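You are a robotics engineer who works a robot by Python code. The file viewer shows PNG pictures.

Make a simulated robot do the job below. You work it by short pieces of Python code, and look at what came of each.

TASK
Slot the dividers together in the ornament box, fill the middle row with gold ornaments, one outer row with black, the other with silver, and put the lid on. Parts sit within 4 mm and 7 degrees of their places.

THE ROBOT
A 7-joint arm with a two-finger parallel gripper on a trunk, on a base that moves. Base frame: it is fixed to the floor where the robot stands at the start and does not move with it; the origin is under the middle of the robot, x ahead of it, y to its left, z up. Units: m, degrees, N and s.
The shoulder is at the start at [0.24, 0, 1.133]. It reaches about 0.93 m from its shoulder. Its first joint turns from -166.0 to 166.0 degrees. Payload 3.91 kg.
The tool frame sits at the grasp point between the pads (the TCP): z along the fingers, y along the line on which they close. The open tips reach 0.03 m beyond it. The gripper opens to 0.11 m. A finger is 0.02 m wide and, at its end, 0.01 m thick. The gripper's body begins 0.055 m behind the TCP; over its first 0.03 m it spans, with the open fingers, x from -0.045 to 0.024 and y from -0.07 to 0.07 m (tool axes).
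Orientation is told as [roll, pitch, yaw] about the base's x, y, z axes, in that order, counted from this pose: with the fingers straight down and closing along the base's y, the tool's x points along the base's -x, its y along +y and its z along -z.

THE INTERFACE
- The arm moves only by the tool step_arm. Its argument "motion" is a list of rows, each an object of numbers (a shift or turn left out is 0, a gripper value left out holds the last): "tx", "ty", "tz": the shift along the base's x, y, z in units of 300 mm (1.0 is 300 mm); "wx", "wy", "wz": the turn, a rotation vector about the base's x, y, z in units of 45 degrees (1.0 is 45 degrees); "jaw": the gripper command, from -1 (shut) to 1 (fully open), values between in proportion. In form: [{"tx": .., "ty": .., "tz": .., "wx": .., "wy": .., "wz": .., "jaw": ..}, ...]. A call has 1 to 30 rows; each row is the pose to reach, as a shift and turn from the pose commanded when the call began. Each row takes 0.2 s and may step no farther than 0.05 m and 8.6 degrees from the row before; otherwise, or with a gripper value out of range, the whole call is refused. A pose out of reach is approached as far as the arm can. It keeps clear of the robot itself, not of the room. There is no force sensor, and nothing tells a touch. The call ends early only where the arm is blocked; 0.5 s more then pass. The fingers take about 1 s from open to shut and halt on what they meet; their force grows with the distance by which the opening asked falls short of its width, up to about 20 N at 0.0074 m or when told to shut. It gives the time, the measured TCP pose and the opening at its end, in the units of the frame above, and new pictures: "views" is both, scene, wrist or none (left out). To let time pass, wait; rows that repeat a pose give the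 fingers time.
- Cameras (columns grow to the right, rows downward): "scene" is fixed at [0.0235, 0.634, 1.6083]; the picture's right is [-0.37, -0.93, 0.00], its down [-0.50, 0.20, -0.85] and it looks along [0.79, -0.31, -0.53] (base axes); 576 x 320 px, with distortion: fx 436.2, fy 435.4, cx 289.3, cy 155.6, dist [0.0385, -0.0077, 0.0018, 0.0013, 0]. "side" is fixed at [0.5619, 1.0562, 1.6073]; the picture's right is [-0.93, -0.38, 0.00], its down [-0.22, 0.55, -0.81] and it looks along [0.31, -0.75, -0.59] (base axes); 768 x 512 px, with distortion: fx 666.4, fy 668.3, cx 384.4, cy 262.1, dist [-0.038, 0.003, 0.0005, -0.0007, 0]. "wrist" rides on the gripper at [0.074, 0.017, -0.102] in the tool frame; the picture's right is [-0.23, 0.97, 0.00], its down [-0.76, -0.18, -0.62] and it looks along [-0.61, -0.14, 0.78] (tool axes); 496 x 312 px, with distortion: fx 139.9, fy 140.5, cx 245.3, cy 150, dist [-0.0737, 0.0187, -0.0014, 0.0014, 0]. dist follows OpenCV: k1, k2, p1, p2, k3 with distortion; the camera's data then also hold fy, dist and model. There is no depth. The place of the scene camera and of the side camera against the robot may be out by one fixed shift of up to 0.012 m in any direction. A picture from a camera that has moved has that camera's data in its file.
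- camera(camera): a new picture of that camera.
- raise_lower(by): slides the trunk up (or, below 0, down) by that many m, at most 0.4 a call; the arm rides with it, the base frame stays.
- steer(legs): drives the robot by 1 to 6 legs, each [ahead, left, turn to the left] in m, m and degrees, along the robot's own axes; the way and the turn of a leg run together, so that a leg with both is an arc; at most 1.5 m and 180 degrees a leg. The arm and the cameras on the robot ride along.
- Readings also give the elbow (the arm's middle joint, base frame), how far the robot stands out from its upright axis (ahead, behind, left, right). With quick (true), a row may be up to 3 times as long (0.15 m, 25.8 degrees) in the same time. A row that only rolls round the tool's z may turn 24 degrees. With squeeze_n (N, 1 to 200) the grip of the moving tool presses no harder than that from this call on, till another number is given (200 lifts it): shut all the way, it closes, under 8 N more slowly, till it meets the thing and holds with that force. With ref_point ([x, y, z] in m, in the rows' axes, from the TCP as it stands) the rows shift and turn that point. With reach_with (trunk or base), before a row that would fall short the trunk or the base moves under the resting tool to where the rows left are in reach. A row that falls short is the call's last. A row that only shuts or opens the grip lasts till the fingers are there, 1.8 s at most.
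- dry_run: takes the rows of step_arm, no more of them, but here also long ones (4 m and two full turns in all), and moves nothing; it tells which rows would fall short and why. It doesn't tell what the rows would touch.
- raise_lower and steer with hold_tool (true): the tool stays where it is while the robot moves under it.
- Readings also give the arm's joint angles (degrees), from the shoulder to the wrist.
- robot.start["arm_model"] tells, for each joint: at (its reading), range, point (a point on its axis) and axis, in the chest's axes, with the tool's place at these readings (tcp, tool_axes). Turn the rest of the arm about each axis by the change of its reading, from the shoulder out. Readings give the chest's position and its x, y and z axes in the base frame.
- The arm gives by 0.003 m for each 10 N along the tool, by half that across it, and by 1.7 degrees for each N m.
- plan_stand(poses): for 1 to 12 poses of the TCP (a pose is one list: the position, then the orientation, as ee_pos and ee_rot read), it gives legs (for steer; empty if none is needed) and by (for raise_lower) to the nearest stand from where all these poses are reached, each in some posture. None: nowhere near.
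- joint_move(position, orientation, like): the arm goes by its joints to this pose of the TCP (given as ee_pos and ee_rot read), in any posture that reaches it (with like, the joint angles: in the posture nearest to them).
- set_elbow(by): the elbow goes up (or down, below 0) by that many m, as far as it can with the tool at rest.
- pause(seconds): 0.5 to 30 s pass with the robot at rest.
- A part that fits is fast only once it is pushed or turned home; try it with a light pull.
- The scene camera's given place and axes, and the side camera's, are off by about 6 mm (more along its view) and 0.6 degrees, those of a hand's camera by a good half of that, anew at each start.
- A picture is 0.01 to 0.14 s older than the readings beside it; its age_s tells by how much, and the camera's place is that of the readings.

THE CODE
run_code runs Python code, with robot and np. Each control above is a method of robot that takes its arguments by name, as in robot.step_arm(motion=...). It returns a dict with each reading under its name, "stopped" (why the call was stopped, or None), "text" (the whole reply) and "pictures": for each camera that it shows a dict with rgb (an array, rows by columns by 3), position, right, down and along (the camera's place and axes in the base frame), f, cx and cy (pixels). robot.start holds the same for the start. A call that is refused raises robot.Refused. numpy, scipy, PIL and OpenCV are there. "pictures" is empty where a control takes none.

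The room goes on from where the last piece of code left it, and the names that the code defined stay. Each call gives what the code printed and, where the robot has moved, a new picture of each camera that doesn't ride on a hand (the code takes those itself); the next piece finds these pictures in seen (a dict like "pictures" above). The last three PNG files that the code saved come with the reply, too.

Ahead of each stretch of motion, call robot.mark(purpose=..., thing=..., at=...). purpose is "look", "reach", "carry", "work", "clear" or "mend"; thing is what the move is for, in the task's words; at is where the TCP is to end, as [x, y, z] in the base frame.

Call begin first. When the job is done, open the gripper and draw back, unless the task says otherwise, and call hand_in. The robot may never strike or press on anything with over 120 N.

Request:
begin()

```text
The code runs in /workdir/runs/start0.
t: 0.0
ee_pos: [0.4019, -0.2585, 1.1944]
ee_rot: [-0.1, 0.0, 0.0]
gripper_width: 0.11
joint angles: [-14.2, 113.5, 54.6, 123.0, 50.1, 103.2, 58.7]
elbow: [0.5572, 0.0501, 1.2956]
trunk travel left (down, up): [-0.648, 0.034]
robot x, y, heading: [-0.0032, 0.0032, -0.1]
stands out: [0.638, 0.34, 0.34, 0.34]
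chest position: [0.1403, -0.0007, 1.1334]
chest axes: [[1.0, 0.0, 0.0], [0.0, 1.0, 0.0], [0.0, 0.0, 1.0]]
at 0 s; pictures: scene, side
```

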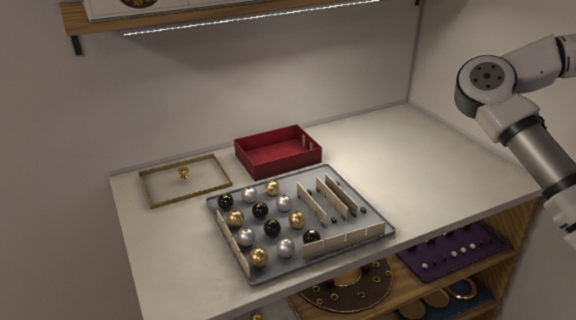

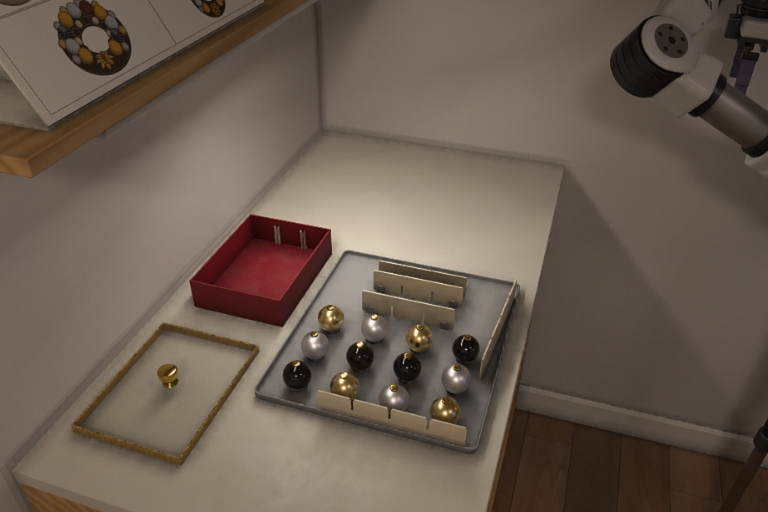

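```python
import cv2, json
from PIL import Image
s=robot.start
print(s.keys())
for k,v in s.items():
    if k not in('pictures','text'): print(k,v)
for n,p in s['pictures'].items():
    print(n,{k:v for k,v in p.items() if k!='rgb'})
def crop(p,x0,y0,x1,y1,sc,name):
    im=p['rgb'] if isinstance(p,dict) else p
    c=cv2.resize(np.ascontiguousarray(im[y0:y1,x0:x1]),None,fx=sc,fy=sc,interpolation=cv2.INTER_CUBIC)
    Image.fromarray(c).save(name)
P0=s['pictures']
crop(P0['side'],170,190,550,470,4,'a.png')
crop(P0['scene'],120,110,420,300,5,'b.png')
w=robot.camera(camera='wrist')
print({k:v for k,v in w['pictures']['wrist'].items() if k!='rgb'})
crop(w['pictures']['wrist'],0,0,496,312,2,'c.png')
```

```text
dict_keys(['stopped', 'text', 't', 'ee_pos', 'ee_rot', 'gripper_width', 'joint angles', 'elbow', 'trunk travel left (down, up)', 'robot x, y, heading', 'stands out', 'chest position', 'chest axes', 'pictures', 'arm_model'])
stopped None
t 0.0
ee_pos [0.4019, -0.2585, 1.1944]
ee_rot [-0.1, 0.0, 0.0]
gripper_width 0.11
joint angles [-14.2, 113.5, 54.6, 123.0, 50.1, 103.2, 58.7]
elbow [0.5572, 0.0501, 1.2956]
trunk travel left (down, up) [-0.648, 0.034]
robot x, y, heading [-0.0032, 0.0032, -0.1]
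stands out [0.638, 0.34, 0.34, 0.34]
chest position [0.1403, -0.0007, 1.1334]
chest axes [[1.0, 0.0, 0.0], [0.0, 1.0, 0.0], [0.0, 0.0, 1.0]]
arm_model {'at': [-14.15, 113.53, 54.56, 122.98, 50.1, 103.22, 58.74], 'range': [[-164.0, 164.0], [-66.0, 124.0], [-147.0, 147.0], [2.0, 147.0], [-164.0, 164.0], [-115.0, 115.0], [-172.0, 172.0]], 'point': [[0.1, 0.0, 0.1], [0.1, 0.0, 0.0], [0.196, 0.0242, 0.0431], [0.4192, 0.0508, 0.1625], [0.3868, -0.0546, 0.2109], [0.2631, -0.2584, 0.2668], [0.2631, -0.2584, 0.1968]], 'axis': [[0.0, 0.0, -1.0], [0.2445, -0.9696, 0.0], [0.889, 0.2242, 0.3993], [0.4572, -0.4827, -0.7469], [-0.5051, -0.8322, 0.2287], [0.8549, -0.5189, -0.0001], [-0.0001, 0.0001, -1.0]], 'slides': [False, False, False, False, False, False, False], 'tcp': [0.2631, -0.2584, 0.0618], 'tool_axes': [[-1.0, 0.0, 0.0001], [0.0, 1.0, 0.0001], [-0.0001, 0.0001, -1.0]]}
scene {'position': array([0.0235, 0.634 , 1.6083]), 'right': array([-0.3672, -0.9301,  0.    ]), 'down': array([-0.4955,  0.1956, -0.8463]), 'along': array([ 0.7872, -0.3108, -0.5327]), 'f': 436.2, 'cx': 289.3, 'cy': 155.6, 'fy': 435.4, 'dist': array([ 0.0385, -0.0077,  0.0018,  0.0013,  0.    ]), 'model': 'radial', 'age_s': 0.098}
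wrist {'position': array([ 0.3299, -0.2431,  1.2972]), 'right': array([2.264e-01, 9.741e-01, 8.000e-04]), 'down': array([ 0.7607, -0.1773,  0.6245]), 'along': array([ 0.6084, -0.1407, -0.781 ]), 'f': 139.9, 'cx': 245.3, 'cy': 150.0, 'fy': 140.5, 'dist': array([-0.0737,  0.0187, -0.0014,  0.0014,  0.    ]), 'model': 'radial', 'age_s': 0.031}
side {'position': array([0.5619, 1.0562, 1.6073]), 'right': array([-0.9257, -0.3784,  0.    ]), 'down': array([-0.2237,  0.5474, -0.8064]), 'along': array([ 0.3051, -0.7465, -0.5913]), 'f': 666.4, 'cx': 384.4, 'cy': 262.1, 'fy': 668.3, 'dist': array([-0.038 ,  0.003 ,  0.0005, -0.0007,  0.    ]), 'model': 'radial', 'age_s': 0.105}
{'position': array([ 0.3299, -0.2431,  1.2972]), 'right': array([2.264e-01, 9.741e-01, 8.000e-04]), 'down': array([ 0.7607, -0.1773,  0.6245]), 'along': array([ 0.6084, -0.1407, -0.781 ]), 'f': 139.9, 'cx': 245.3, 'cy': 150.0, 'fy': 140.5, 'dist': array([-0.0737,  0.0187, -0.0014,  0.0014,  0.    ]), 'model': 'radial', 'age_s': 0.031}
at 0 s; pictures: a.png, b.png, c.png
```

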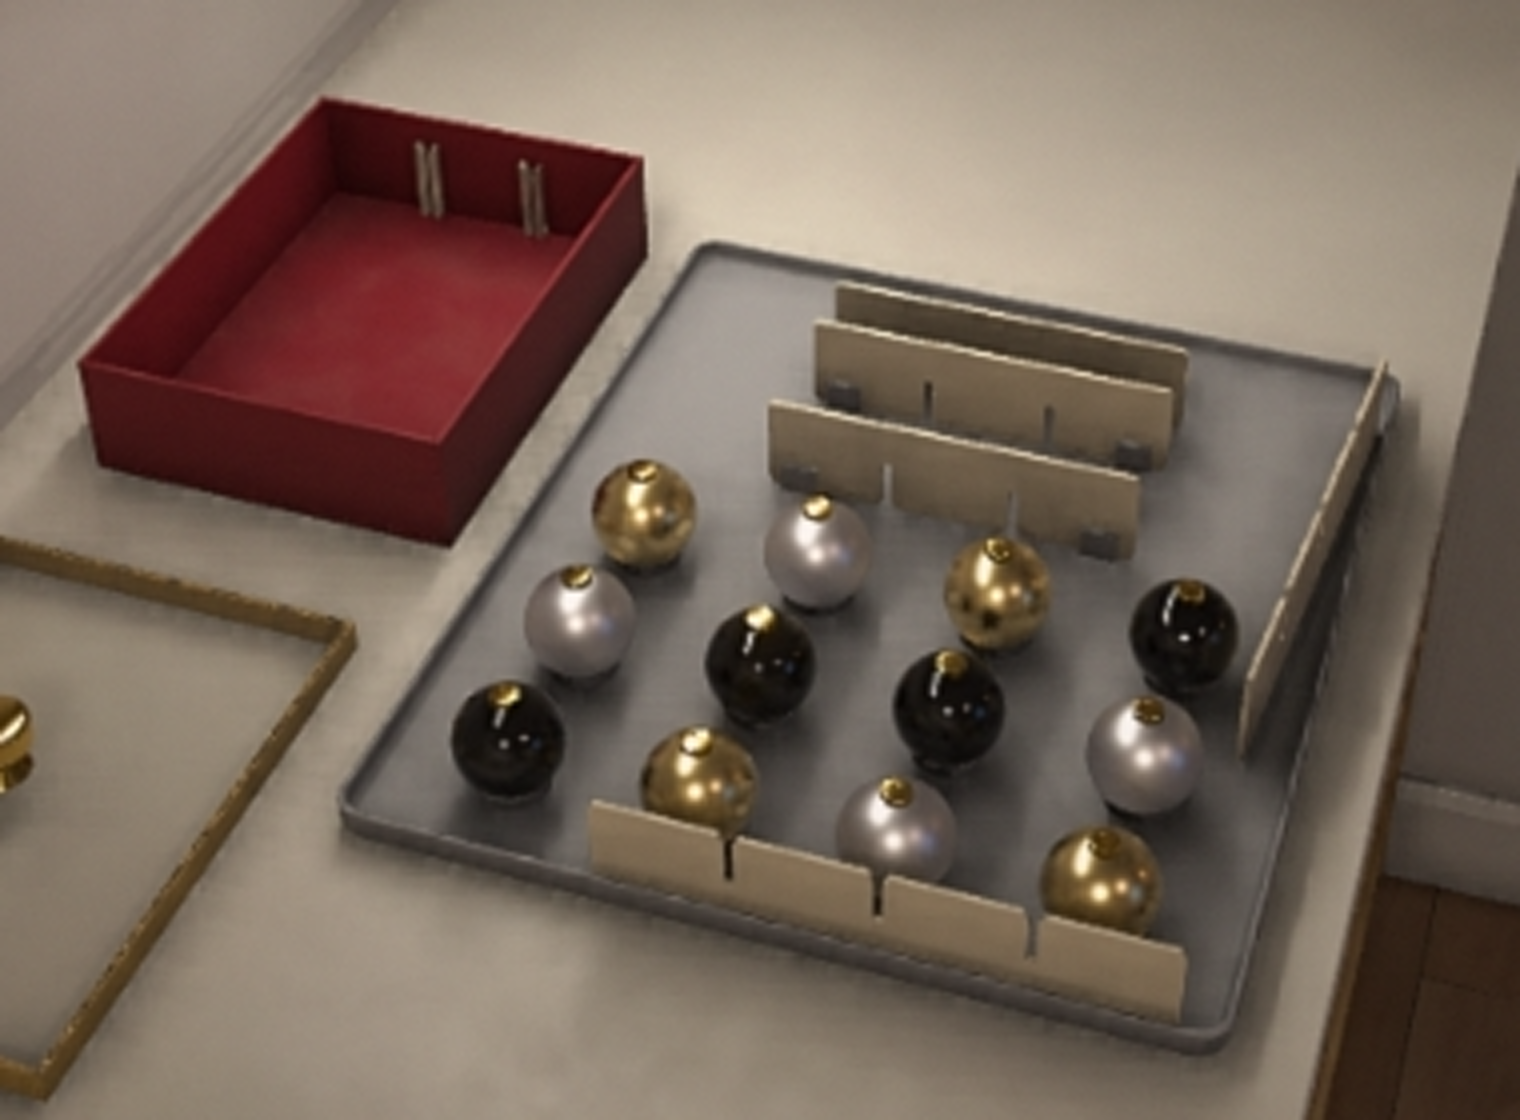

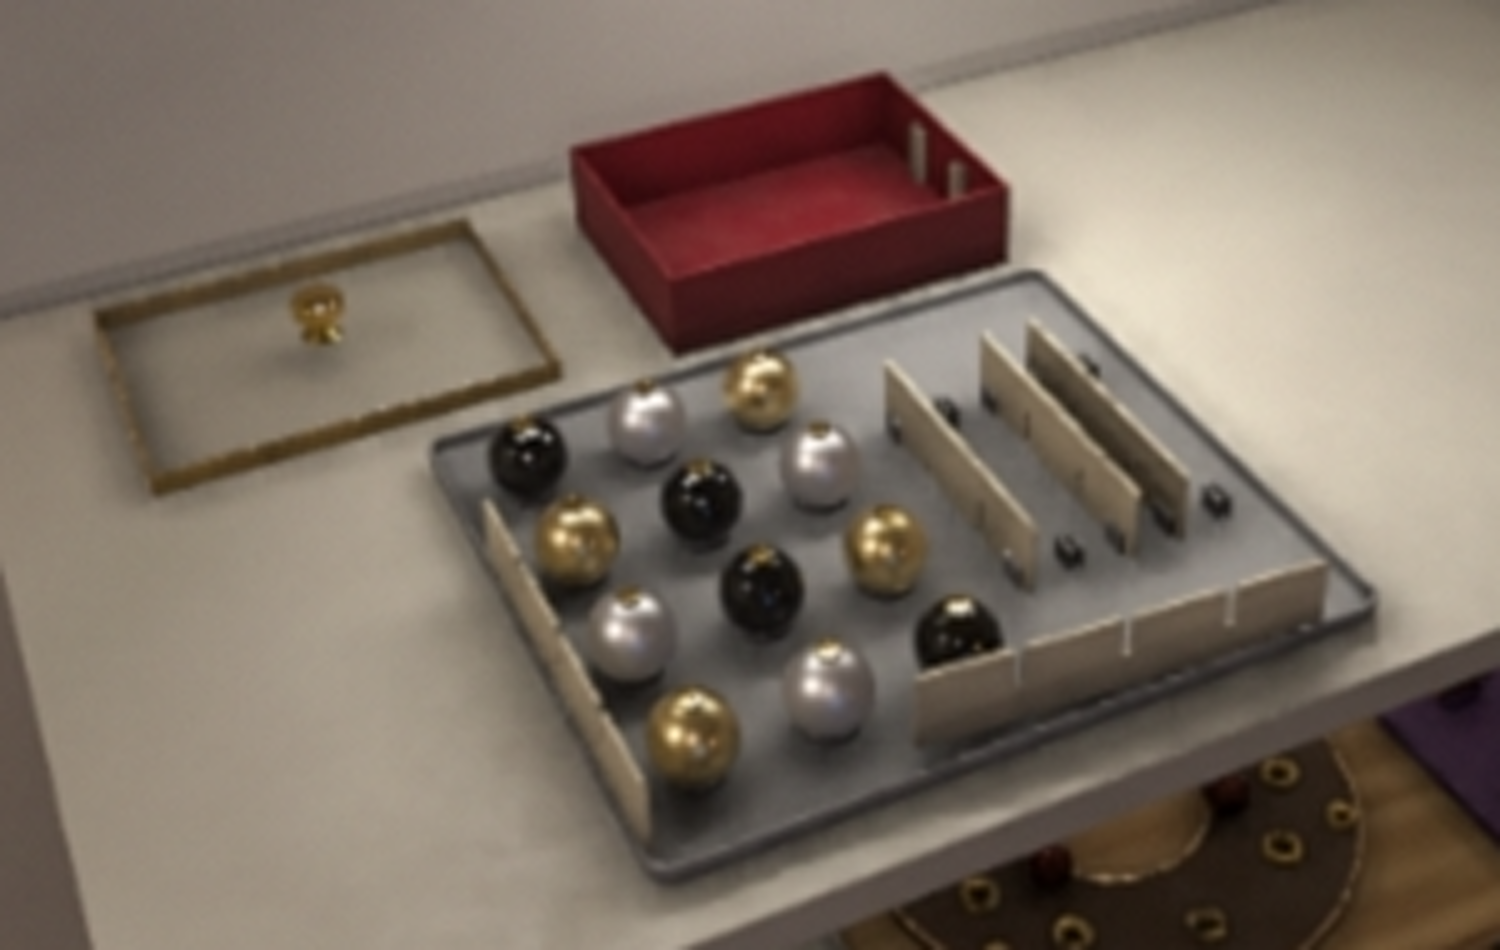

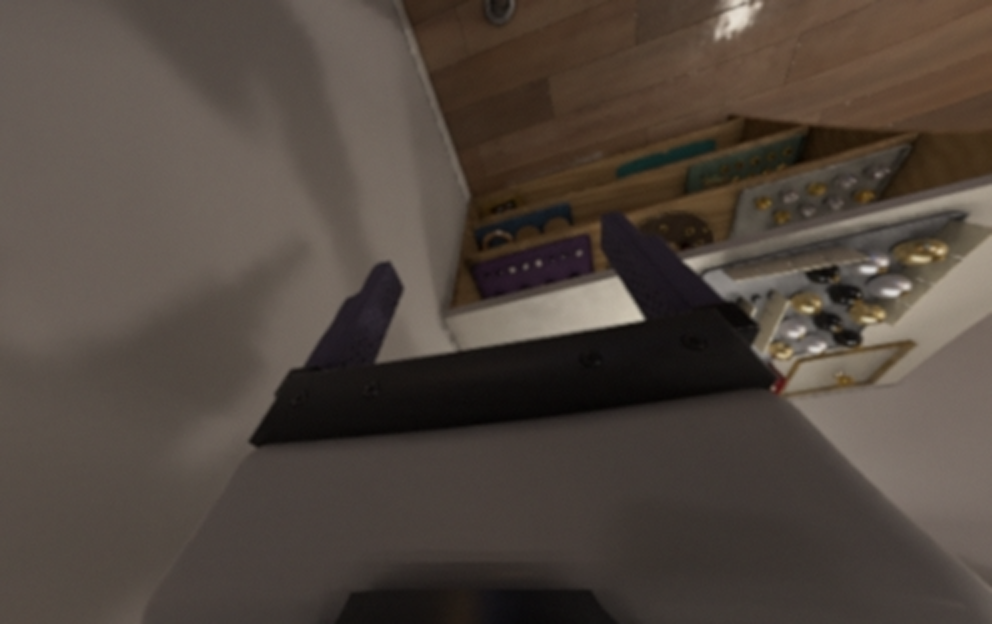

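```python
from scipy.spatial.transform import Rotation as Rot
from scipy.optimize import least_squares
np.set_printoptions(precision=4,suppress=True,linewidth=160)
def KK(p): return np.array([[p['f'],0,p['cx']],[0,p['fy'],p['cy']],[0,0,1.]])
def RR(p):
    M=np.array([p['right'],p['down'],p['along']],float); U,_,V=np.linalg.svd(M); return U@V
def ray(p,uv):
    n=cv2.undistortPointsIter(np.array(uv,float).reshape(-1,1,2),KK(p),np.array(p['dist'],float),None,None,(3,100,1e-10)).reshape(-1,2)
    d=np.c_[n,np.ones(len(n))]@RR(p); d/=np.linalg.norm(d,axis=1)[:,None]
    return d[0] if np.ndim(uv)==1 else d
def proj(p,X):
    X=np.array(X,float); c=(X.reshape(-1,3)-p['position'])@RR(p).T
    x=c[:,0]/c[:,2]; y=c[:,1]/c[:,2]; k1,k2,p1,p2,k3=p['dist']; r=x*x+y*y
    g=1+k1*r+k2*r*r+k3*r**3
    u=np.c_[p['f']*(x*g+2*p1*x*y+p2*(r+2*x*x))+p['cx'],p['fy']*(y*g+p1*(r+2*y*y)+2*p2*x*y)+p['cy']]
    return u[0] if X.ndim==1 else u
def tri(obs):
    A=np.zeros((3,3));b=np.zeros(3)
    for p,uv in obs:
        d=ray(p,uv);M=np.eye(3)-np.outer(d,d);A+=M;b+=M@p['position']
    X=np.linalg.solve(A,b)
    return X,np.array([proj(p,X)-uv for p,uv in obs])
def onz(p,uv,z):
    d=ray(p,uv); return p['position']+d*((z-p['position'][2])/d[...,2])[...,None]
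def unc(X,Y,x0,y0,sc): return np.array([x0+(X+.5)/sc-.5,y0+(Y+.5)/sc-.5])
sd=lambda X,Y:unc(X,Y,170,190,4); sn=lambda X,Y:unc(X,Y,120,110,5)
pts={'box+-':((323,98),(884,72)),'box--':((642,157),(1009,187)),'box-+':((440,443),(671,279)),'box++':((80,362),(571,150)),
'boxb-+':((447,546),(676,354)),'boxb--':((647,255),(1006,260)),
'lid--':((355,625),(560,360)),
'S1+':((770,402),(886,360)),'S1-':((1139,477),(1036,526)),'S2+':((815,322),(983,332)),'S2-':((1172,391),(1139,491)),'S3+':((837,285),(1029,319)),'S3-':((1188,350),(1187,475)),
'LA+':((590,801),(485,499)),'LA-':((1187,953),(648,778)),'LB+':((1247,683),(917,676)),'LB-':((1386,360),(1326,562)),
'g1':((644,517),(762,392)),'s1':((580,622),(647,425)),'k1':((508,739),(528,457)),
's2':((819,553),(821,466)),'k2':((761,663),(702,502)),'g2':((700,786),(577,542)),
'g3':((998,593),(886,551)),'k3':((949,707),(762,590)),'s3':((896,836),(632,636)),
'k4':((1184,635),(959,640)),'s4':((1145,757),(829,692)),'g4':((1101,885),(694,737))}
T0={}
for k,(a,b) in pts.items():
    X,e=tri([(P0['side'],sd(*a)),(P0['scene'],sn(*b))]);T0[k]=X;print(k,X,e.ravel().round(1))
for a,b in[('box+-','box--'),('box--','box-+'),('box-+','box++'),('box++','box+-'),('S1+','S1-'),('S2+','S2-'),('S3+','S3-'),('LA+','LA-'),('LB+','LB-')]:
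    d=T0[a]-T0[b];print(a,b,np.linalg.norm(d).round(4),np.degrees(np.arctan2(d[1],d[0])).round(1))
crop(P0['side'],60,300,280,480,6,'a.png')
crop(P0['side'],340,240,540,400,7,'b.png')
crop(P0['scene'],280,160,410,270,10,'c.png')
```

```text
box+- [1.2199 0.1363 0.9172] [-0.1 -0.5 -0.1  0.3]
box-- [1.055  0.1212 0.9154] [-0.1 -0.8 -0.1  0.5]
box-+ [1.0379 0.3436 0.914 ] [ 0.   0.1  0.  -0.1]
box++ [1.2046 0.3567 0.9146] [ 0.2  0.9  0.1 -0.5]
boxb-+ [1.0416 0.3422 0.857 ] [-0.1 -0.5 -0.1  0.2]
boxb-- [1.0555 0.1211 0.8601] [-0.2 -1.5 -0.3  0.9]
lid-- [1.0432 0.4113 0.8706] [-0.  -0.1 -0.   0. ]
S1+ [0.9308 0.2538 0.9029] [-0.1 -0.6 -0.1  0.3]
S1- [0.7725 0.2385 0.9015] [-0.2 -1.2 -0.3  0.8]
S2+ [0.9362 0.1926 0.9019] [-0.2 -1.  -0.2  0.6]
S2- [0.7766 0.179  0.9022] [-0.3 -1.6 -0.3  1. ]
S3+ [0.938  0.1631 0.9019] [-0.2 -1.1 -0.2  0.7]
S3- [0.778  0.1506 0.9035] [-0.3 -1.5 -0.3  0.9]
LA+ [0.8974 0.4871 0.9024] [ 0.2  0.8  0.2 -0.4]
LA- [0.6837 0.4677 0.9004] [-0.3 -1.3 -0.4  0.8]
LB+ [0.7    0.3339 0.8984] [-0.3 -1.3 -0.3  0.8]
LB- [0.6976 0.1185 0.8993] [-0.3 -1.8 -0.4  1.2]
g1 [0.9607 0.3163 0.8782] [-0.  -0.1 -0.   0.1]
s1 [0.9551 0.3849 0.8795] [ 0.1  0.5  0.1 -0.3]
k1 [0.9506 0.4528 0.8804] [ 0.1  0.7  0.1 -0.3]
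s2 [0.8846 0.31   0.8794] [-0.1 -0.3 -0.1  0.2]
k2 [0.8801 0.3781 0.8795] [ 0.   0.1  0.  -0.1]
g2 [0.874  0.4469 0.8799] [ 0.2  0.8  0.2 -0.4]
g3 [0.8095 0.3034 0.878 ] [-0.1 -0.3 -0.1  0.2]
k3 [0.8046 0.3719 0.8788] [-0. -0. -0.  0.]
s3 [0.7989 0.4403 0.8778] [ 0.2  0.7  0.2 -0.4]
k4 [0.7342 0.297  0.8784] [-0.3 -1.3 -0.3  0.8]
s4 [0.7283 0.3658 0.8763] [-0.  -0.2 -0.1  0.1]
g4 [0.7233 0.4337 0.8779] [ 0.1  0.3  0.1 -0.2]
box+- box-- 0.1656 5.2
box-- box-+ 0.223 -85.6
box-+ box++ 0.1672 -175.5
box++ box+- 0.221 94.0
S1+ S1- 0.159 5.5
S2+ S2- 0.1601 4.9
S3+ S3- 0.1605 4.5
LA+ LA- 0.2146 5.2
LB+ LB- 0.2154 89.4
at 0 s; pictures: a.png, b.png, c.png
```

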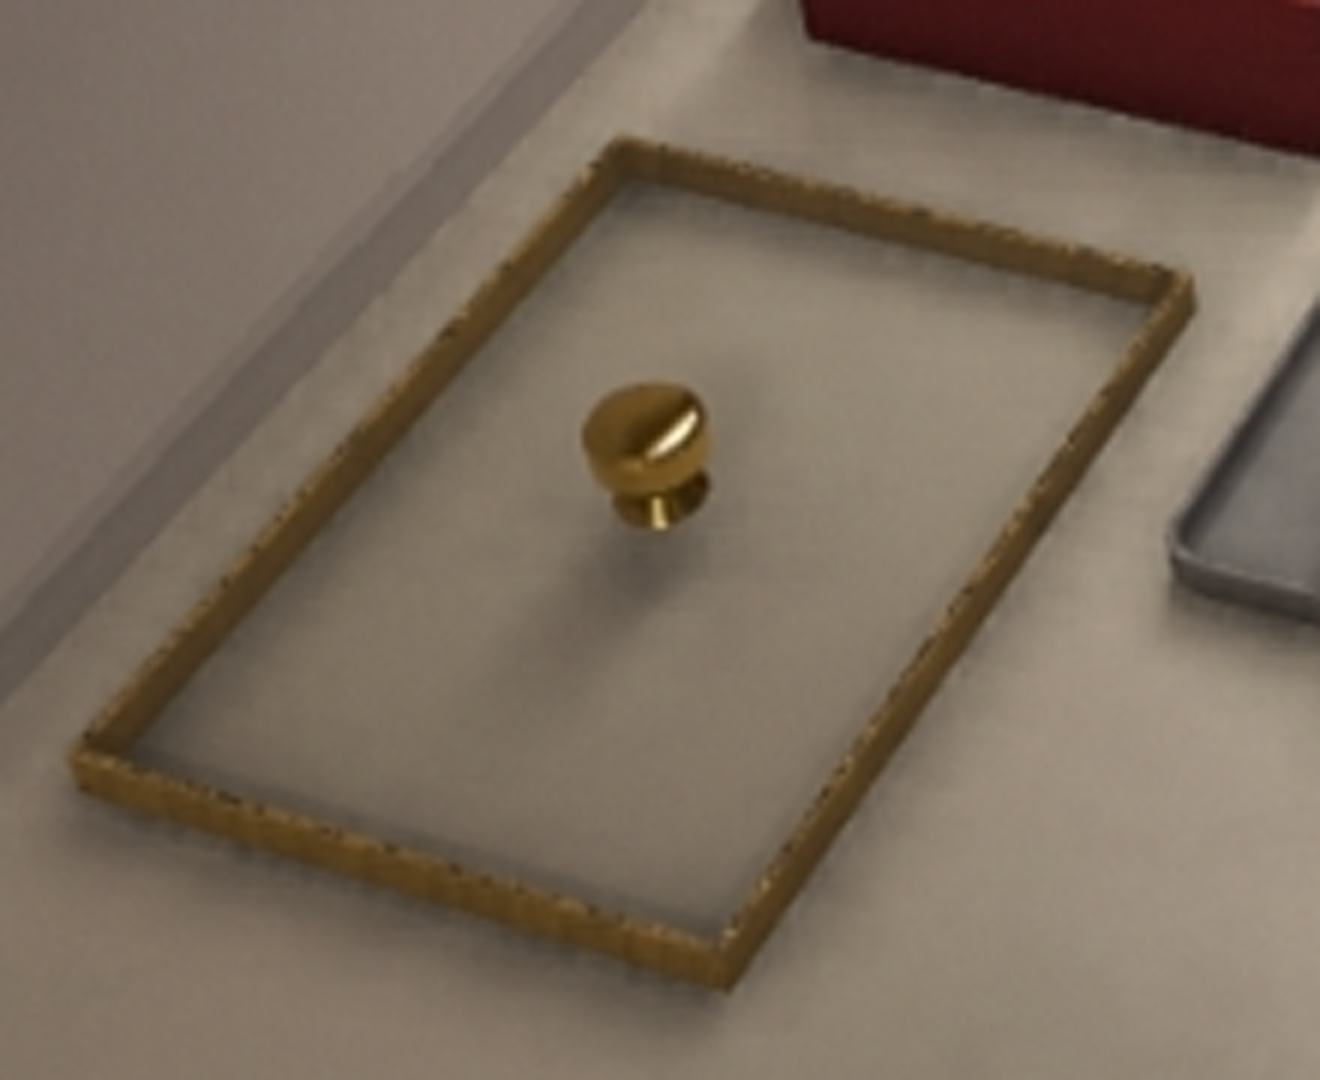

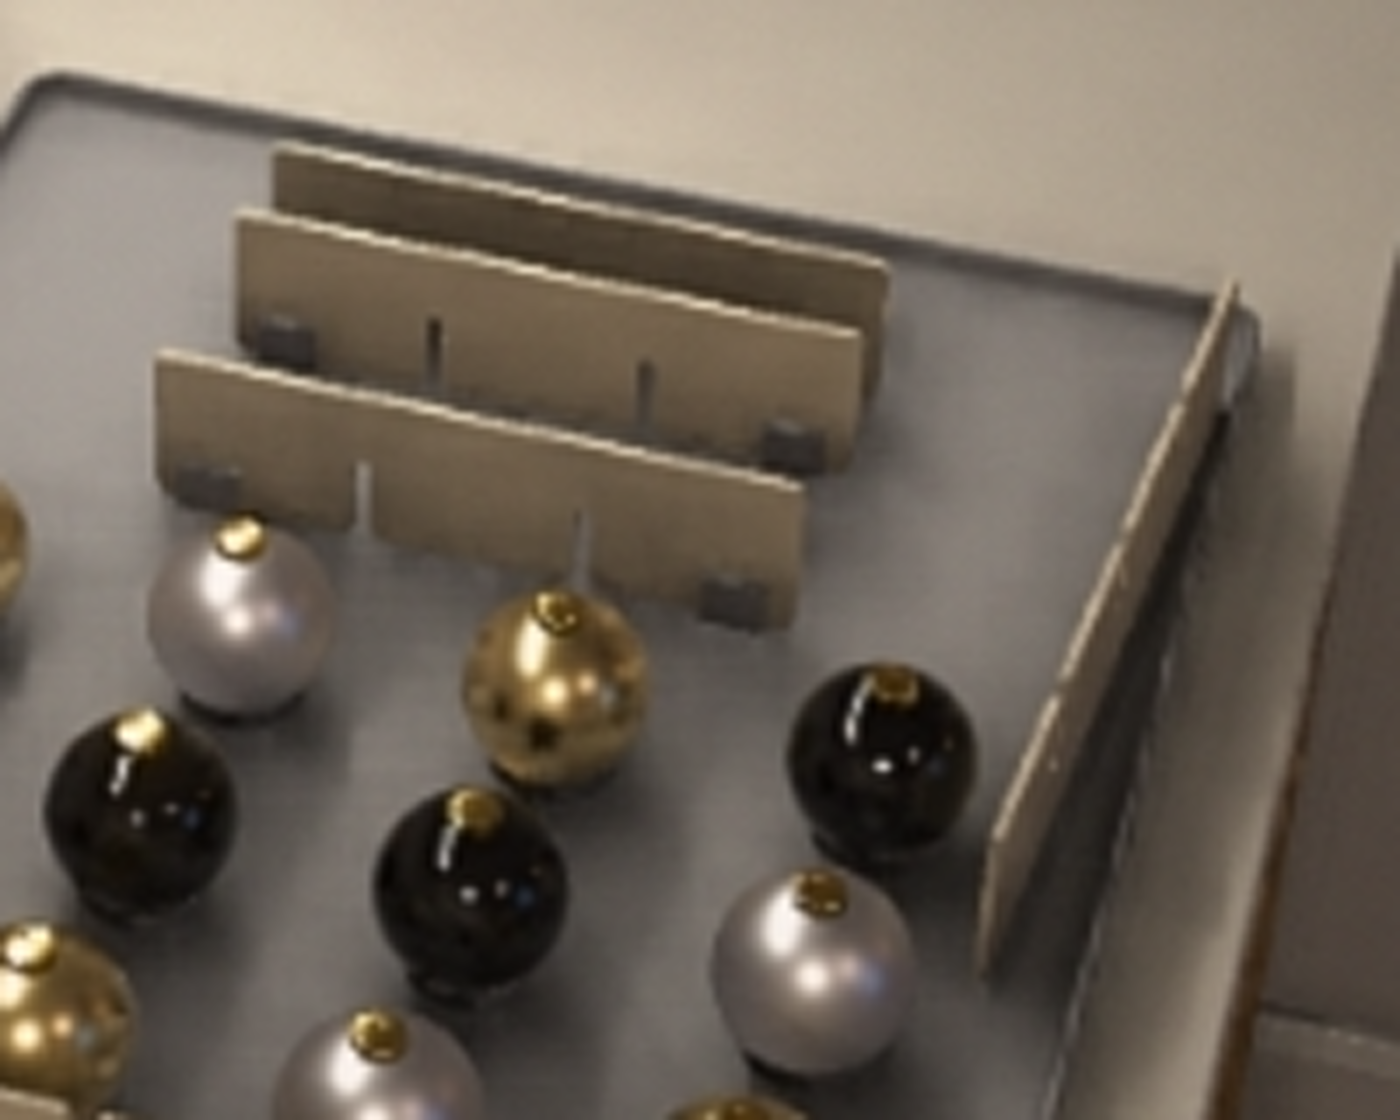

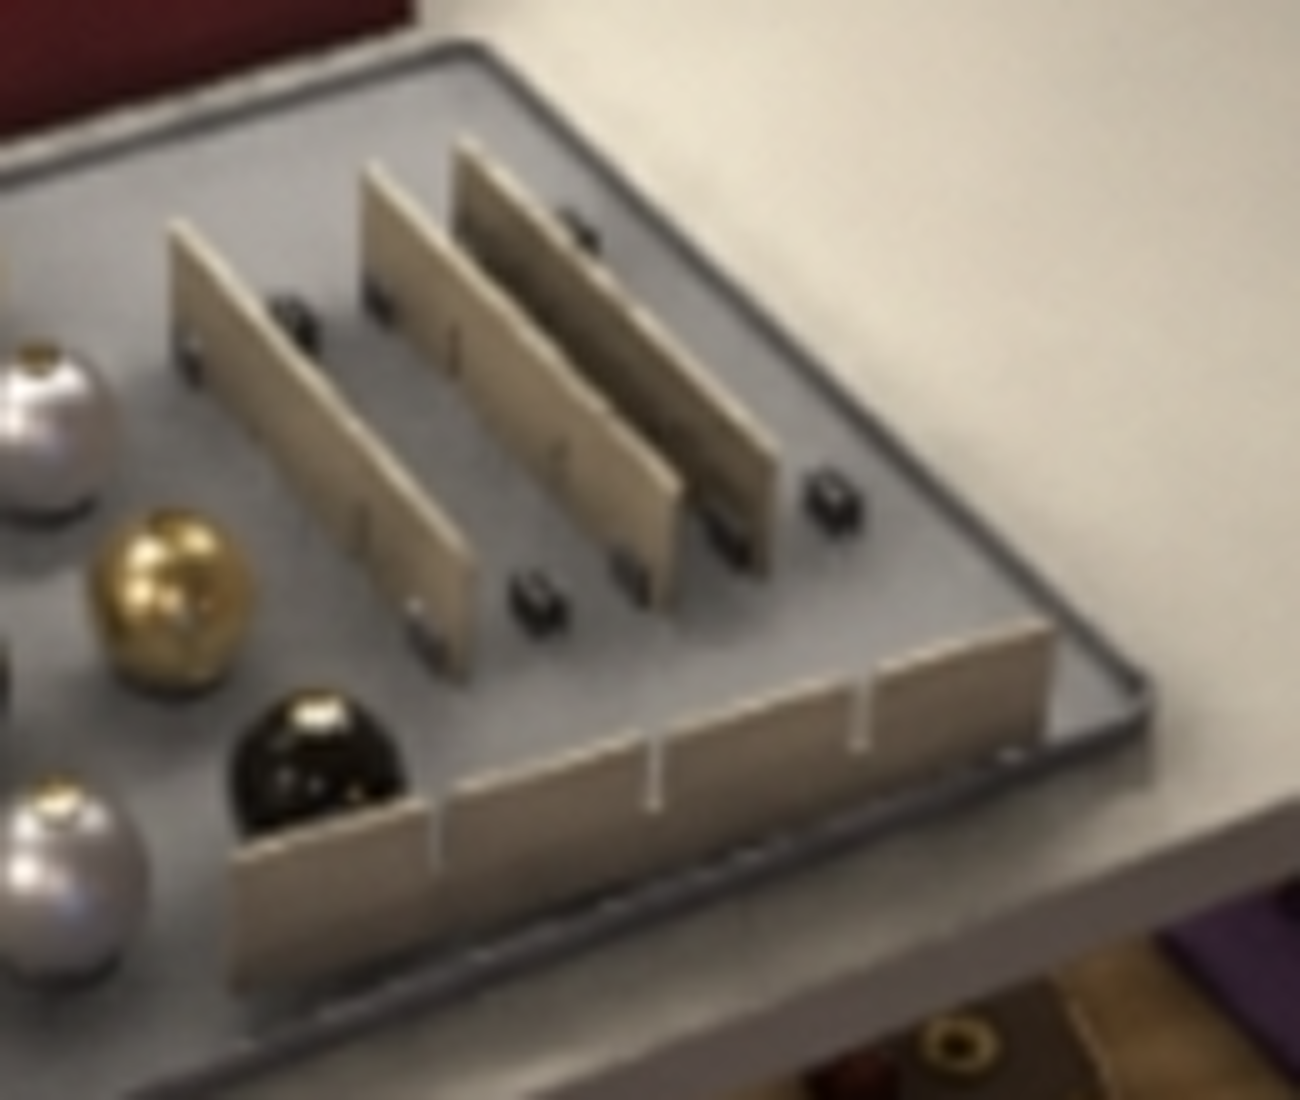

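```python
pts2={'tr-+':((1222,1040),(657,866)),'tr--':((1397,380),(1373,592)),'tr+-':((707,243),(1030,268)),'tr++':((341,805),(433,445)),
'LAb-':((1180,1020),(648,838)),'LBb+':((1243,757),(917,745)),'S1b-':((1134,560),(1033,590))}
for k,(a,b) in pts2.items():
    X,e=tri([(P0['side'],sd(*a)),(P0['scene'],sn(*b))]);T0[k]=X;print(k,X,e.ravel().round(1))
sl=lambda X,Y:unc(X,Y,60,300,6)
for k,a,b in[('lid+-',(620,138),(467,221)),('lid--',(1190,272),(559,358)),('lid-+',(725,952),(155,477)),('lid++',(72,750),(95,314)),('knob',(647,427),(318,298))]:
    X,e=tri([(P0['side'],sl(*a)),(P0['scene'],sn(*b))]);T0[k]=X;print(k,X,e.ravel().round(1))
zt=0.857
for uv in [(325,131),(565,165),(493,505),(530,330),(12,472)]: print('side table',uv,onz(P0['side'],uv,zt))
for uv in [(108,177),(410,102),(143,318),(200,318),(540,193)]: print('scene table',uv,onz(P0['scene'],uv,zt))
print('shelf',tri([(P0['side'],(32,175)),(P0['scene'],(66,35))]))
print('ball d',28/666.4*np.linalg.norm(T0['k3']-P0['side']['position']))
a=robot.camera(camera='side')['pictures']['side'];b=robot.camera(camera='side')['pictures']['side']
print(np.abs(a['rgb'].astype(int)-b['rgb']).mean())
crop(P0['side'],0,0,768,512,2,'a.png')
crop(P0['scene'],0,0,576,320,2.5,'b.png')
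crop(P0['side'],300,370,500,470,7,'c.png')
```

```text
tr-+ [0.6675 0.4701 0.8642] [-0.2 -0.9 -0.2  0.5]
tr-- [0.6962 0.089  0.8694] [-0.5 -2.7 -0.6  1.9]
tr+- [1.0232 0.1204 0.8744] [-0.2 -1.1 -0.2  0.6]
tr++ [0.9996 0.4949 0.8658] [ 0.2  1.   0.2 -0.5]
LAb- [0.6828 0.4693 0.8661] [-0.2 -0.6 -0.2  0.4]
LBb+ [0.6978 0.3338 0.858 ] [-0.1 -0.5 -0.1  0.3]
S1b- [0.7721 0.2389 0.8583] [-0.4 -2.  -0.5  1.3]
lid+- [1.2194 0.4244 0.8688] [ 0.2  1.2  0.2 -0.6]
lid-- [1.0436 0.4115 0.8722] [ 0.   0.2  0.  -0.1]
lid-+ [1.0282 0.6398 0.866 ] [ 0.3  1.7  0.4 -0.8]
lid++ [1.2035 0.6541 0.8671] [ 0.4  2.9  0.6 -1.3]
knob [1.1226 0.5328 0.896 ] [ 0.1  0.9  0.2 -0.4]
side table (325, 131) [ 1.3103 -0.3658  0.857 ]
side table (565, 165) [ 0.6978 -0.416   0.857 ]
side table (493, 505) [0.6224 0.541  0.857 ]
side table (530, 330) [0.6505 0.1943 0.857 ]
side table (12, 472) [1.2328 0.7397 0.857 ]
scene table (108, 177) [1.2215 0.7432 0.857 ]
scene table (410, 102) [ 1.3322 -0.4018  0.857 ]
scene table (143, 318) [0.6694 0.6969 0.857 ]
scene table (200, 318) [0.6263 0.5903 0.857 ]
scene table (540, 193) [ 0.6921 -0.3878  0.857 ]
shelf (array([1.0039, 0.7279, 1.3459]), array([[ 0.7499,  3.3542],
       [ 0.1729, -1.3708]]))
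ball d 0.043215543096935254
0.7990366617838541
at 0 s; pictures: a.png, b.png, c.png
```

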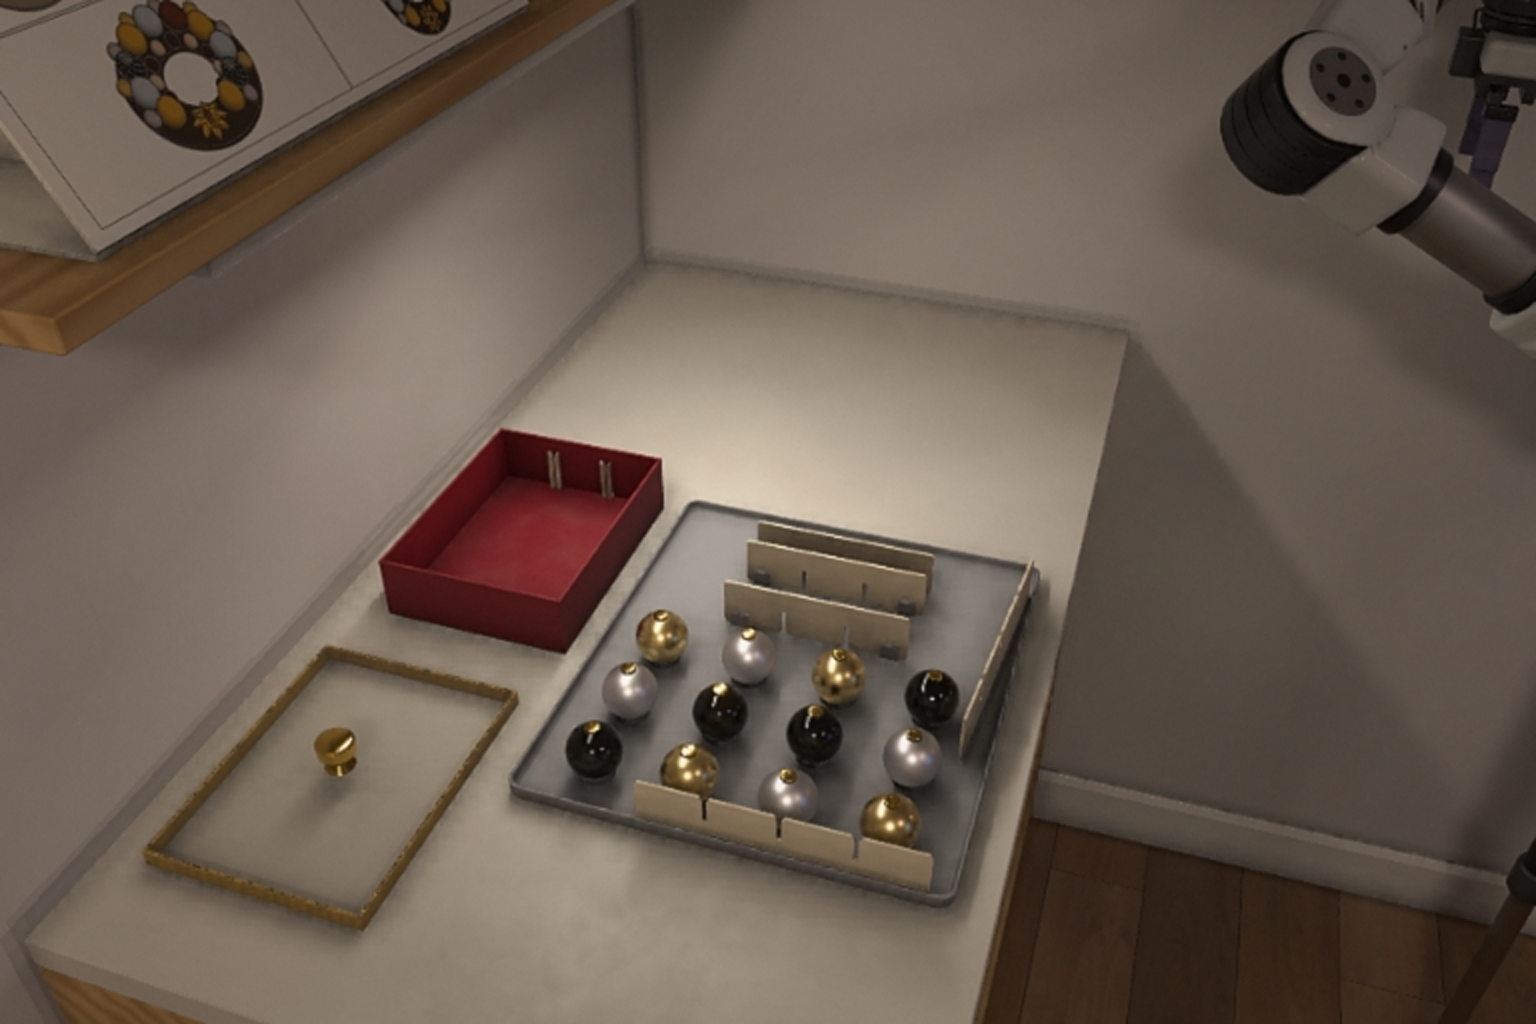

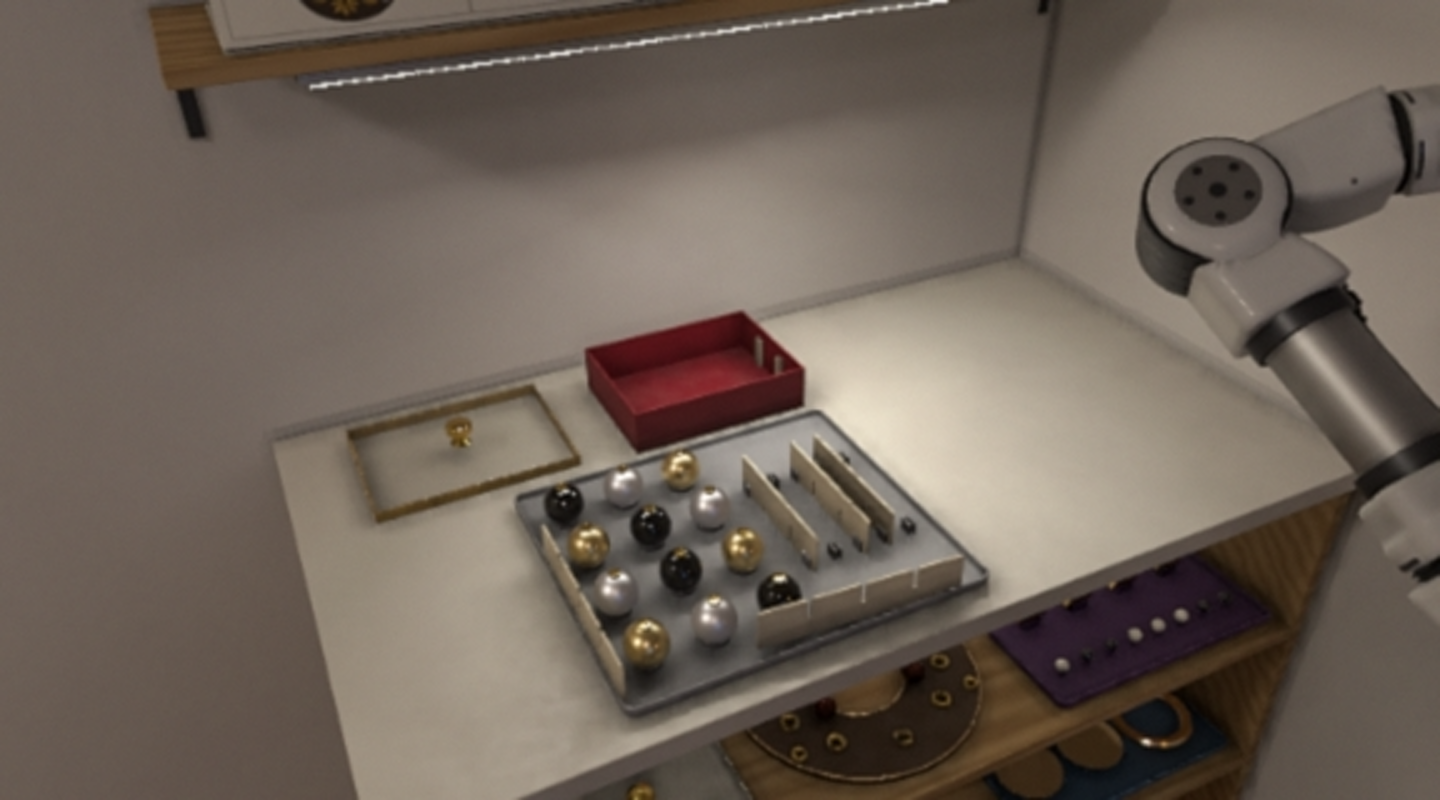

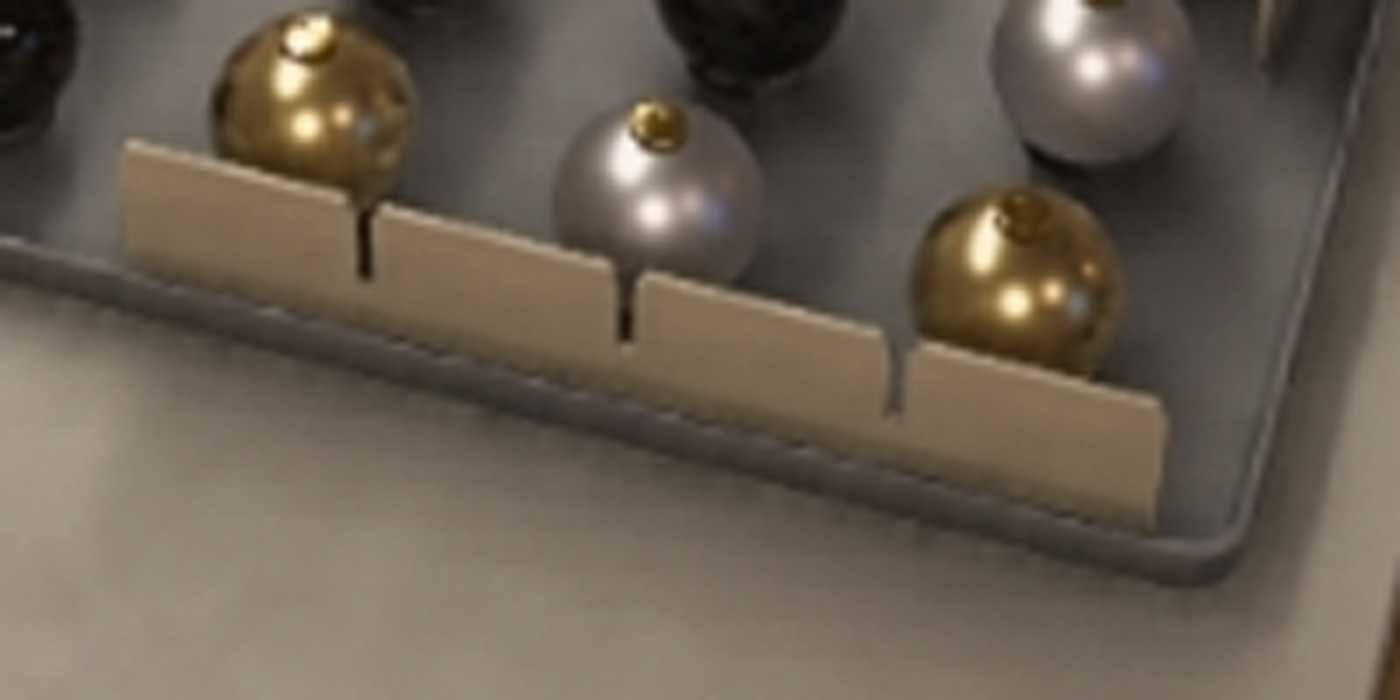

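```python
AM=robot.start['arm_model']
R0=np.diag([-1.,1,-1])
def Rt(rpy): return Rot.from_euler('xyz',rpy,degrees=True).as_matrix()@R0
def row(p0,r0,p,r,jaw=None):
    d=(np.array(p)-p0)/0.3
    w=(Rot.from_euler('xyz',r,degrees=True)*Rot.from_euler('xyz',r0,degrees=True).inv()).as_rotvec(degrees=True)/45
    o=dict(tx=d[0],ty=d[1],tz=d[2],wx=w[0],wy=w[1],wz=w[2])
    if jaw is not None:o['jaw']=jaw
    return {k:float(v) for k,v in o.items()}
def fk(q):
    Rm=np.eye(3);t=np.zeros(3);P=[]
    for i in range(7):
        a=np.array(AM['axis'][i]);a/=np.linalg.norm(a);p=np.array(AM['point'][i])
        P.append(Rm@p+t)
        r=Rot.from_rotvec(a*np.radians(q[i]-AM['at'][i])).as_matrix()
        t=Rm@(p-r@p)+t;Rm=Rm@r
    return Rm@np.array(AM['tcp'])+t,Rm@np.array(AM['tool_axes']).T,np.array(P)
for e in (2,20,40,140,147):
    q=list(AM['at']);q[3]=e;P=fk(q)[2];print(e,np.linalg.norm(P[5]-P[1]))
tg=[([0.699,0.226,1.02],89.4),([0.699,0.226,0.915],89.4),([0.699,0.226,1.0],89.4),([1.157,0.242,1.0],94.5),([1.157,0.242,0.915],94.5),([1.0,0.35,1.0],50),([0.79,0.478,1.0],5),([0.79,0.478,0.915],5),([0.734,0.297,0.905],45),([1.177,0.325,0.98],45),([1.177,0.325,0.92],45),([1.123,0.533,0.91],5)]
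p0=np.array(s['ee_pos']);r0=s['ee_rot']
for st in [(0.285,0.06,4.5),(0.28,0.12,4.5)]:
    Rz=Rot.from_euler('z',-st[2],degrees=True)
    rows=[row(p0,r0,Rz.apply(np.array(p)-[st[0],st[1],0]),[0,0,y-st[2]]) for p,y in tg]
    r=robot.dry_run(motion=rows);print(st,r['text'])
print(robot.plan_stand(poses=[list(p)+[0,0,y] for p,y in tg])['text'])
print(robot.plan_stand(poses=[list(p)+[0,0,y] for p,y in tg[:-1]])['text'])
```

```text
2 0.7211762873264919
20 0.721360485617328
40 0.700747459415208
140 0.31253371667079294
147 0.27211575715326064
(0.285, 0.06, 4.5) would fall short: row 1, 2, 3, 4, 7, 8, 12 (row 1: joint 4 at its end (1 is at the shoulder); short by 0.241 m and 47.0 degrees; no clear posture reaches the last pose from here; it does with the base 0.1 m ahead and 0.0 to the left; it does with the tool turned by [21.0, -21.0, 0.0] degrees about the base axes; with reach_with the robot looks for a place from which the rows are in reach)
(0.28, 0.12, 4.5) would fall short: row 1, 2, 3, 4, 9, 12 (row 1: joint 4 at its end (1 is at the shoulder); short by 0.196 m and 44.0 degrees; another posture of the arm reaches the last pose; with reach_with the robot looks for a place from which the rows are in reach)
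legs: None
by: None
legs: None
by: None
at 0 s; pictures: scene, side
```

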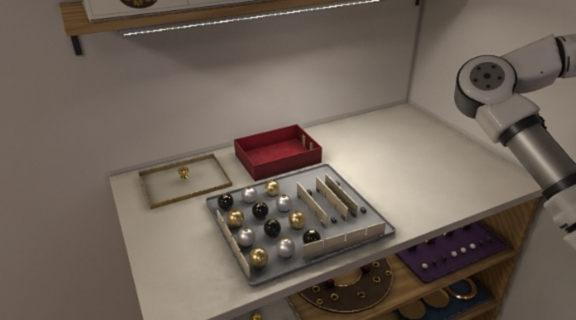

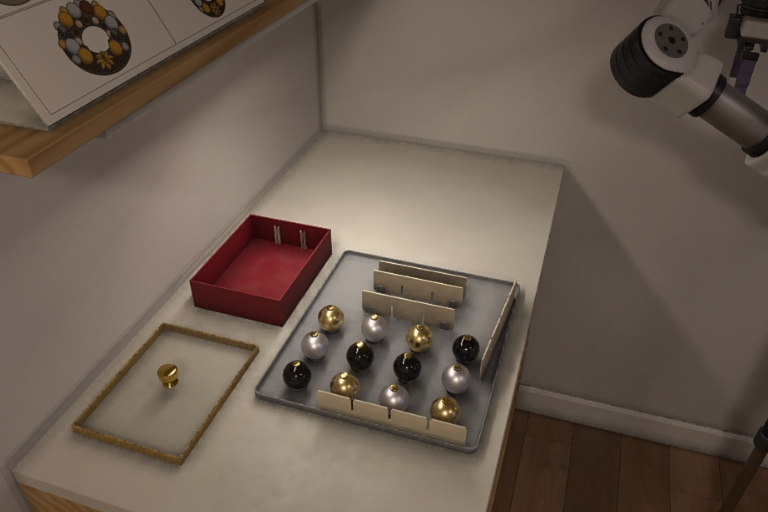

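```python
print({k:v for k,v in r.items() if k!='text'})
LO=np.array(AM['range'])[:,0];HI=np.array(AM['range'])[:,1]
def ik(p,rpy,st,q0,zc=1.1334,ez=None):
    Rz=Rot.from_euler('z',st[2],degrees=True).as_matrix()
    c=np.array([st[0],st[1],0])+Rz@[0.1403,0,zc]
    pl=Rz.T@(np.array(p)-c);Rl=Rz.T@Rt(rpy)
    def f(q):
        t,Rm,P=fk(q)
        e=[*(t-pl)*1000,*Rot.from_matrix(Rm@Rl.T).as_rotvec(degrees=True)*3,*(q-np.array(q0))*0.001]
        if ez is not None:e.append((P[3][2]+zc-ez)*20)
        return e
    o=least_squares(f,np.clip(q0,LO+.1,HI-.1),bounds=(LO,HI))
    return o.x.round(0),np.abs(o.fun[:6]).max().round(1),(Rz@fk(o.x)[2][3]+c).round(2)
stA=(0.17,0.05,4.5);stB=(0.285,0.06,4.5)
for nm,q0 in(('left',[-80,110,60,110,50,100,60]),('right',[40,110,-60,110,-50,100,0])):
    print(nm)
    for i,(p,y) in enumerate(tg):
        print(p,y,*ik(p,[0,0,y],stA if i<3 else stB,q0,ez=1.26))
```

```text
{'stopped': None, 'would fall short': 'row 1, 2, 3, 4, 9, 12 (row 1: joint 4 at its end (1 is at the shoulder); short by 0.196 m and 44.0 degrees; another posture of the arm reaches the last pose; with reach_with the robot looks for a place from which the rows are in reach)', 'pictures': {}}
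left
[0.699, 0.226, 1.02] 89.4 [-95. 110.  81. 135.  70.  82.  55.] 0.0 [0.39 0.41 1.26]
[0.699, 0.226, 0.915] 89.4 [-90. 112. 102. 137.  83.  66.  52.] 0.0 [0.42 0.41 1.26]
[0.699, 0.226, 1.0] 89.4 [-95. 110.  85. 136.  72.  79.  55.] 0.0 [0.39 0.41 1.26]
[1.157, 0.242, 1.0] 94.5 [-36. 113. 120.  61.  54.  78.  76.] 0.0 [0.8  0.27 1.26]
[1.157, 0.242, 0.915] 94.5 [-27. 115. 145.  62.  36.  63.  82.] 0.0 [0.82 0.24 1.26]
[1.0, 0.35, 1.0] 50 [-70. 112. 101.  92.  68.  79. 117.] 0.0 [0.65 0.4  1.26]
[0.79, 0.478, 1.0] 5 [-104.   88.   78.  108.   89.  103.  172.] 10.9 [0.44 0.43 1.13]
[0.79, 0.478, 0.915] 5 [-105.   95.   95.  110.   90.   84.  172.] 9.4 [0.43 0.43 1.16]
[0.734, 0.297, 0.905] 45 [-109.  112.  103.  142.   86.   65.  110.] 0.0 [0.42 0.4  1.26]
[1.177, 0.325, 0.98] 45 [-27. 112. 147.  41.  31.  77. 145.] 0.0 [0.83 0.24 1.24]
[1.177, 0.325, 0.92] 45 [-27. 107. 147.  42.  33.  71. 144.] 0.0 [0.83 0.25 1.21]
[1.123, 0.533, 0.91] 5 [-55.  93. 102.  50.  90.  74. 172.] 34.6 [0.74 0.37 1.15]
right
[0.699, 0.226, 1.02] 89.4 [ 50. 124. -86. 134. -60.  69. 172.] 6.4 [ 0.64 -0.12  1.34]
[0.699, 0.226, 0.915] 89.4 [  39.  124. -109.  134.  -69.   53.  172.] 13.5 [ 0.68 -0.08  1.33]
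[0.699, 0.226, 1.0] 89.4 [ 49. 124. -90. 134. -62.  66. 172.] 7.3 [ 0.65 -0.11  1.33]
[1.157, 0.242, 1.0] 94.5 [  16.  113. -120.   61.  -54.   78.  124.] 0.0 [0.86 0.04 1.26]
[1.157, 0.242, 0.915] 94.5 [   7.  115. -145.   62.  -36.   63.  117.] 0.0 [0.86 0.08 1.26]
[1.0, 0.35, 1.0] 50 [  20.  112. -101.   92.  -68.   79. -158.] 0.0 [0.86 0.02 1.26]
[0.79, 0.478, 1.0] 5 [  2. 111. -95. 107. -71.  79. -78.] 0.0 [0.86 0.13 1.26]
[0.79, 0.478, 0.915] 5 [  -2.  112. -110.  108.  -73.   66.  -78.] 0.0 [0.86 0.15 1.26]
[0.734, 0.297, 0.905] 45 [  26.  112. -103.  142.  -86.   65. -108.] 0.0 [ 0.85 -0.01  1.26]
[1.177, 0.325, 0.98] 45 [  10.   94.  -89.   53.  -90.   90. -172.] 15.0 [0.89 0.08 1.16]
[1.177, 0.325, 0.92] 45 [  10.   91.  -94.   54.  -90.   85. -172.] 13.7 [0.89 0.08 1.14]
[1.123, 0.533, 0.91] 5 [ -27.   87.  -70.   11. -110.   86. -143.] 11.6 [0.81 0.3  1.12]
at 0 s; pictures: none, as the robot has not moved
```

```python
LOG=[]
def show(r):
    print({k:r[k] for k in('stopped','t','ee_pos','ee_rot','gripper_width','joint angles','elbow','robot x, y, heading','chest position','stands out') if k in r})
robot.mark(purpose='reach',thing='long divider at the front of the tray',at=[0.699,0.226,0.912])
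r=robot.steer(legs=[[0.15,0.045,4.5]]);show(r);last=r
w=robot.camera(camera='wrist');print(w['pictures']['wrist']['position'],w.keys())
crop(w['pictures']['wrist'],0,0,496,312,2,'c.png')
```

```text
{'stopped': None, 't': 1.9, 'ee_pos': [0.5718, -0.1727, 1.1936], 'ee_rot': [-0.1, 0.0, 4.7], 'gripper_width': 0.11, 'joint angles': [-14.2, 113.5, 54.6, 123.0, 50.1, 103.2, 58.7], 'elbow': [0.7021, 0.1458, 1.2963], 'robot x, y, heading': [0.1498, 0.0521, 5.0], 'chest position': [0.2882, 0.0633, 1.1337], 'stands out': [0.637, 0.34, 0.34, 0.34]}
[ 0.4969 -0.1643  1.2976] dict_keys(['stopped', 'text', 'taken', 'pictures'])
at 2 s; pictures: scene, side, c.png
```

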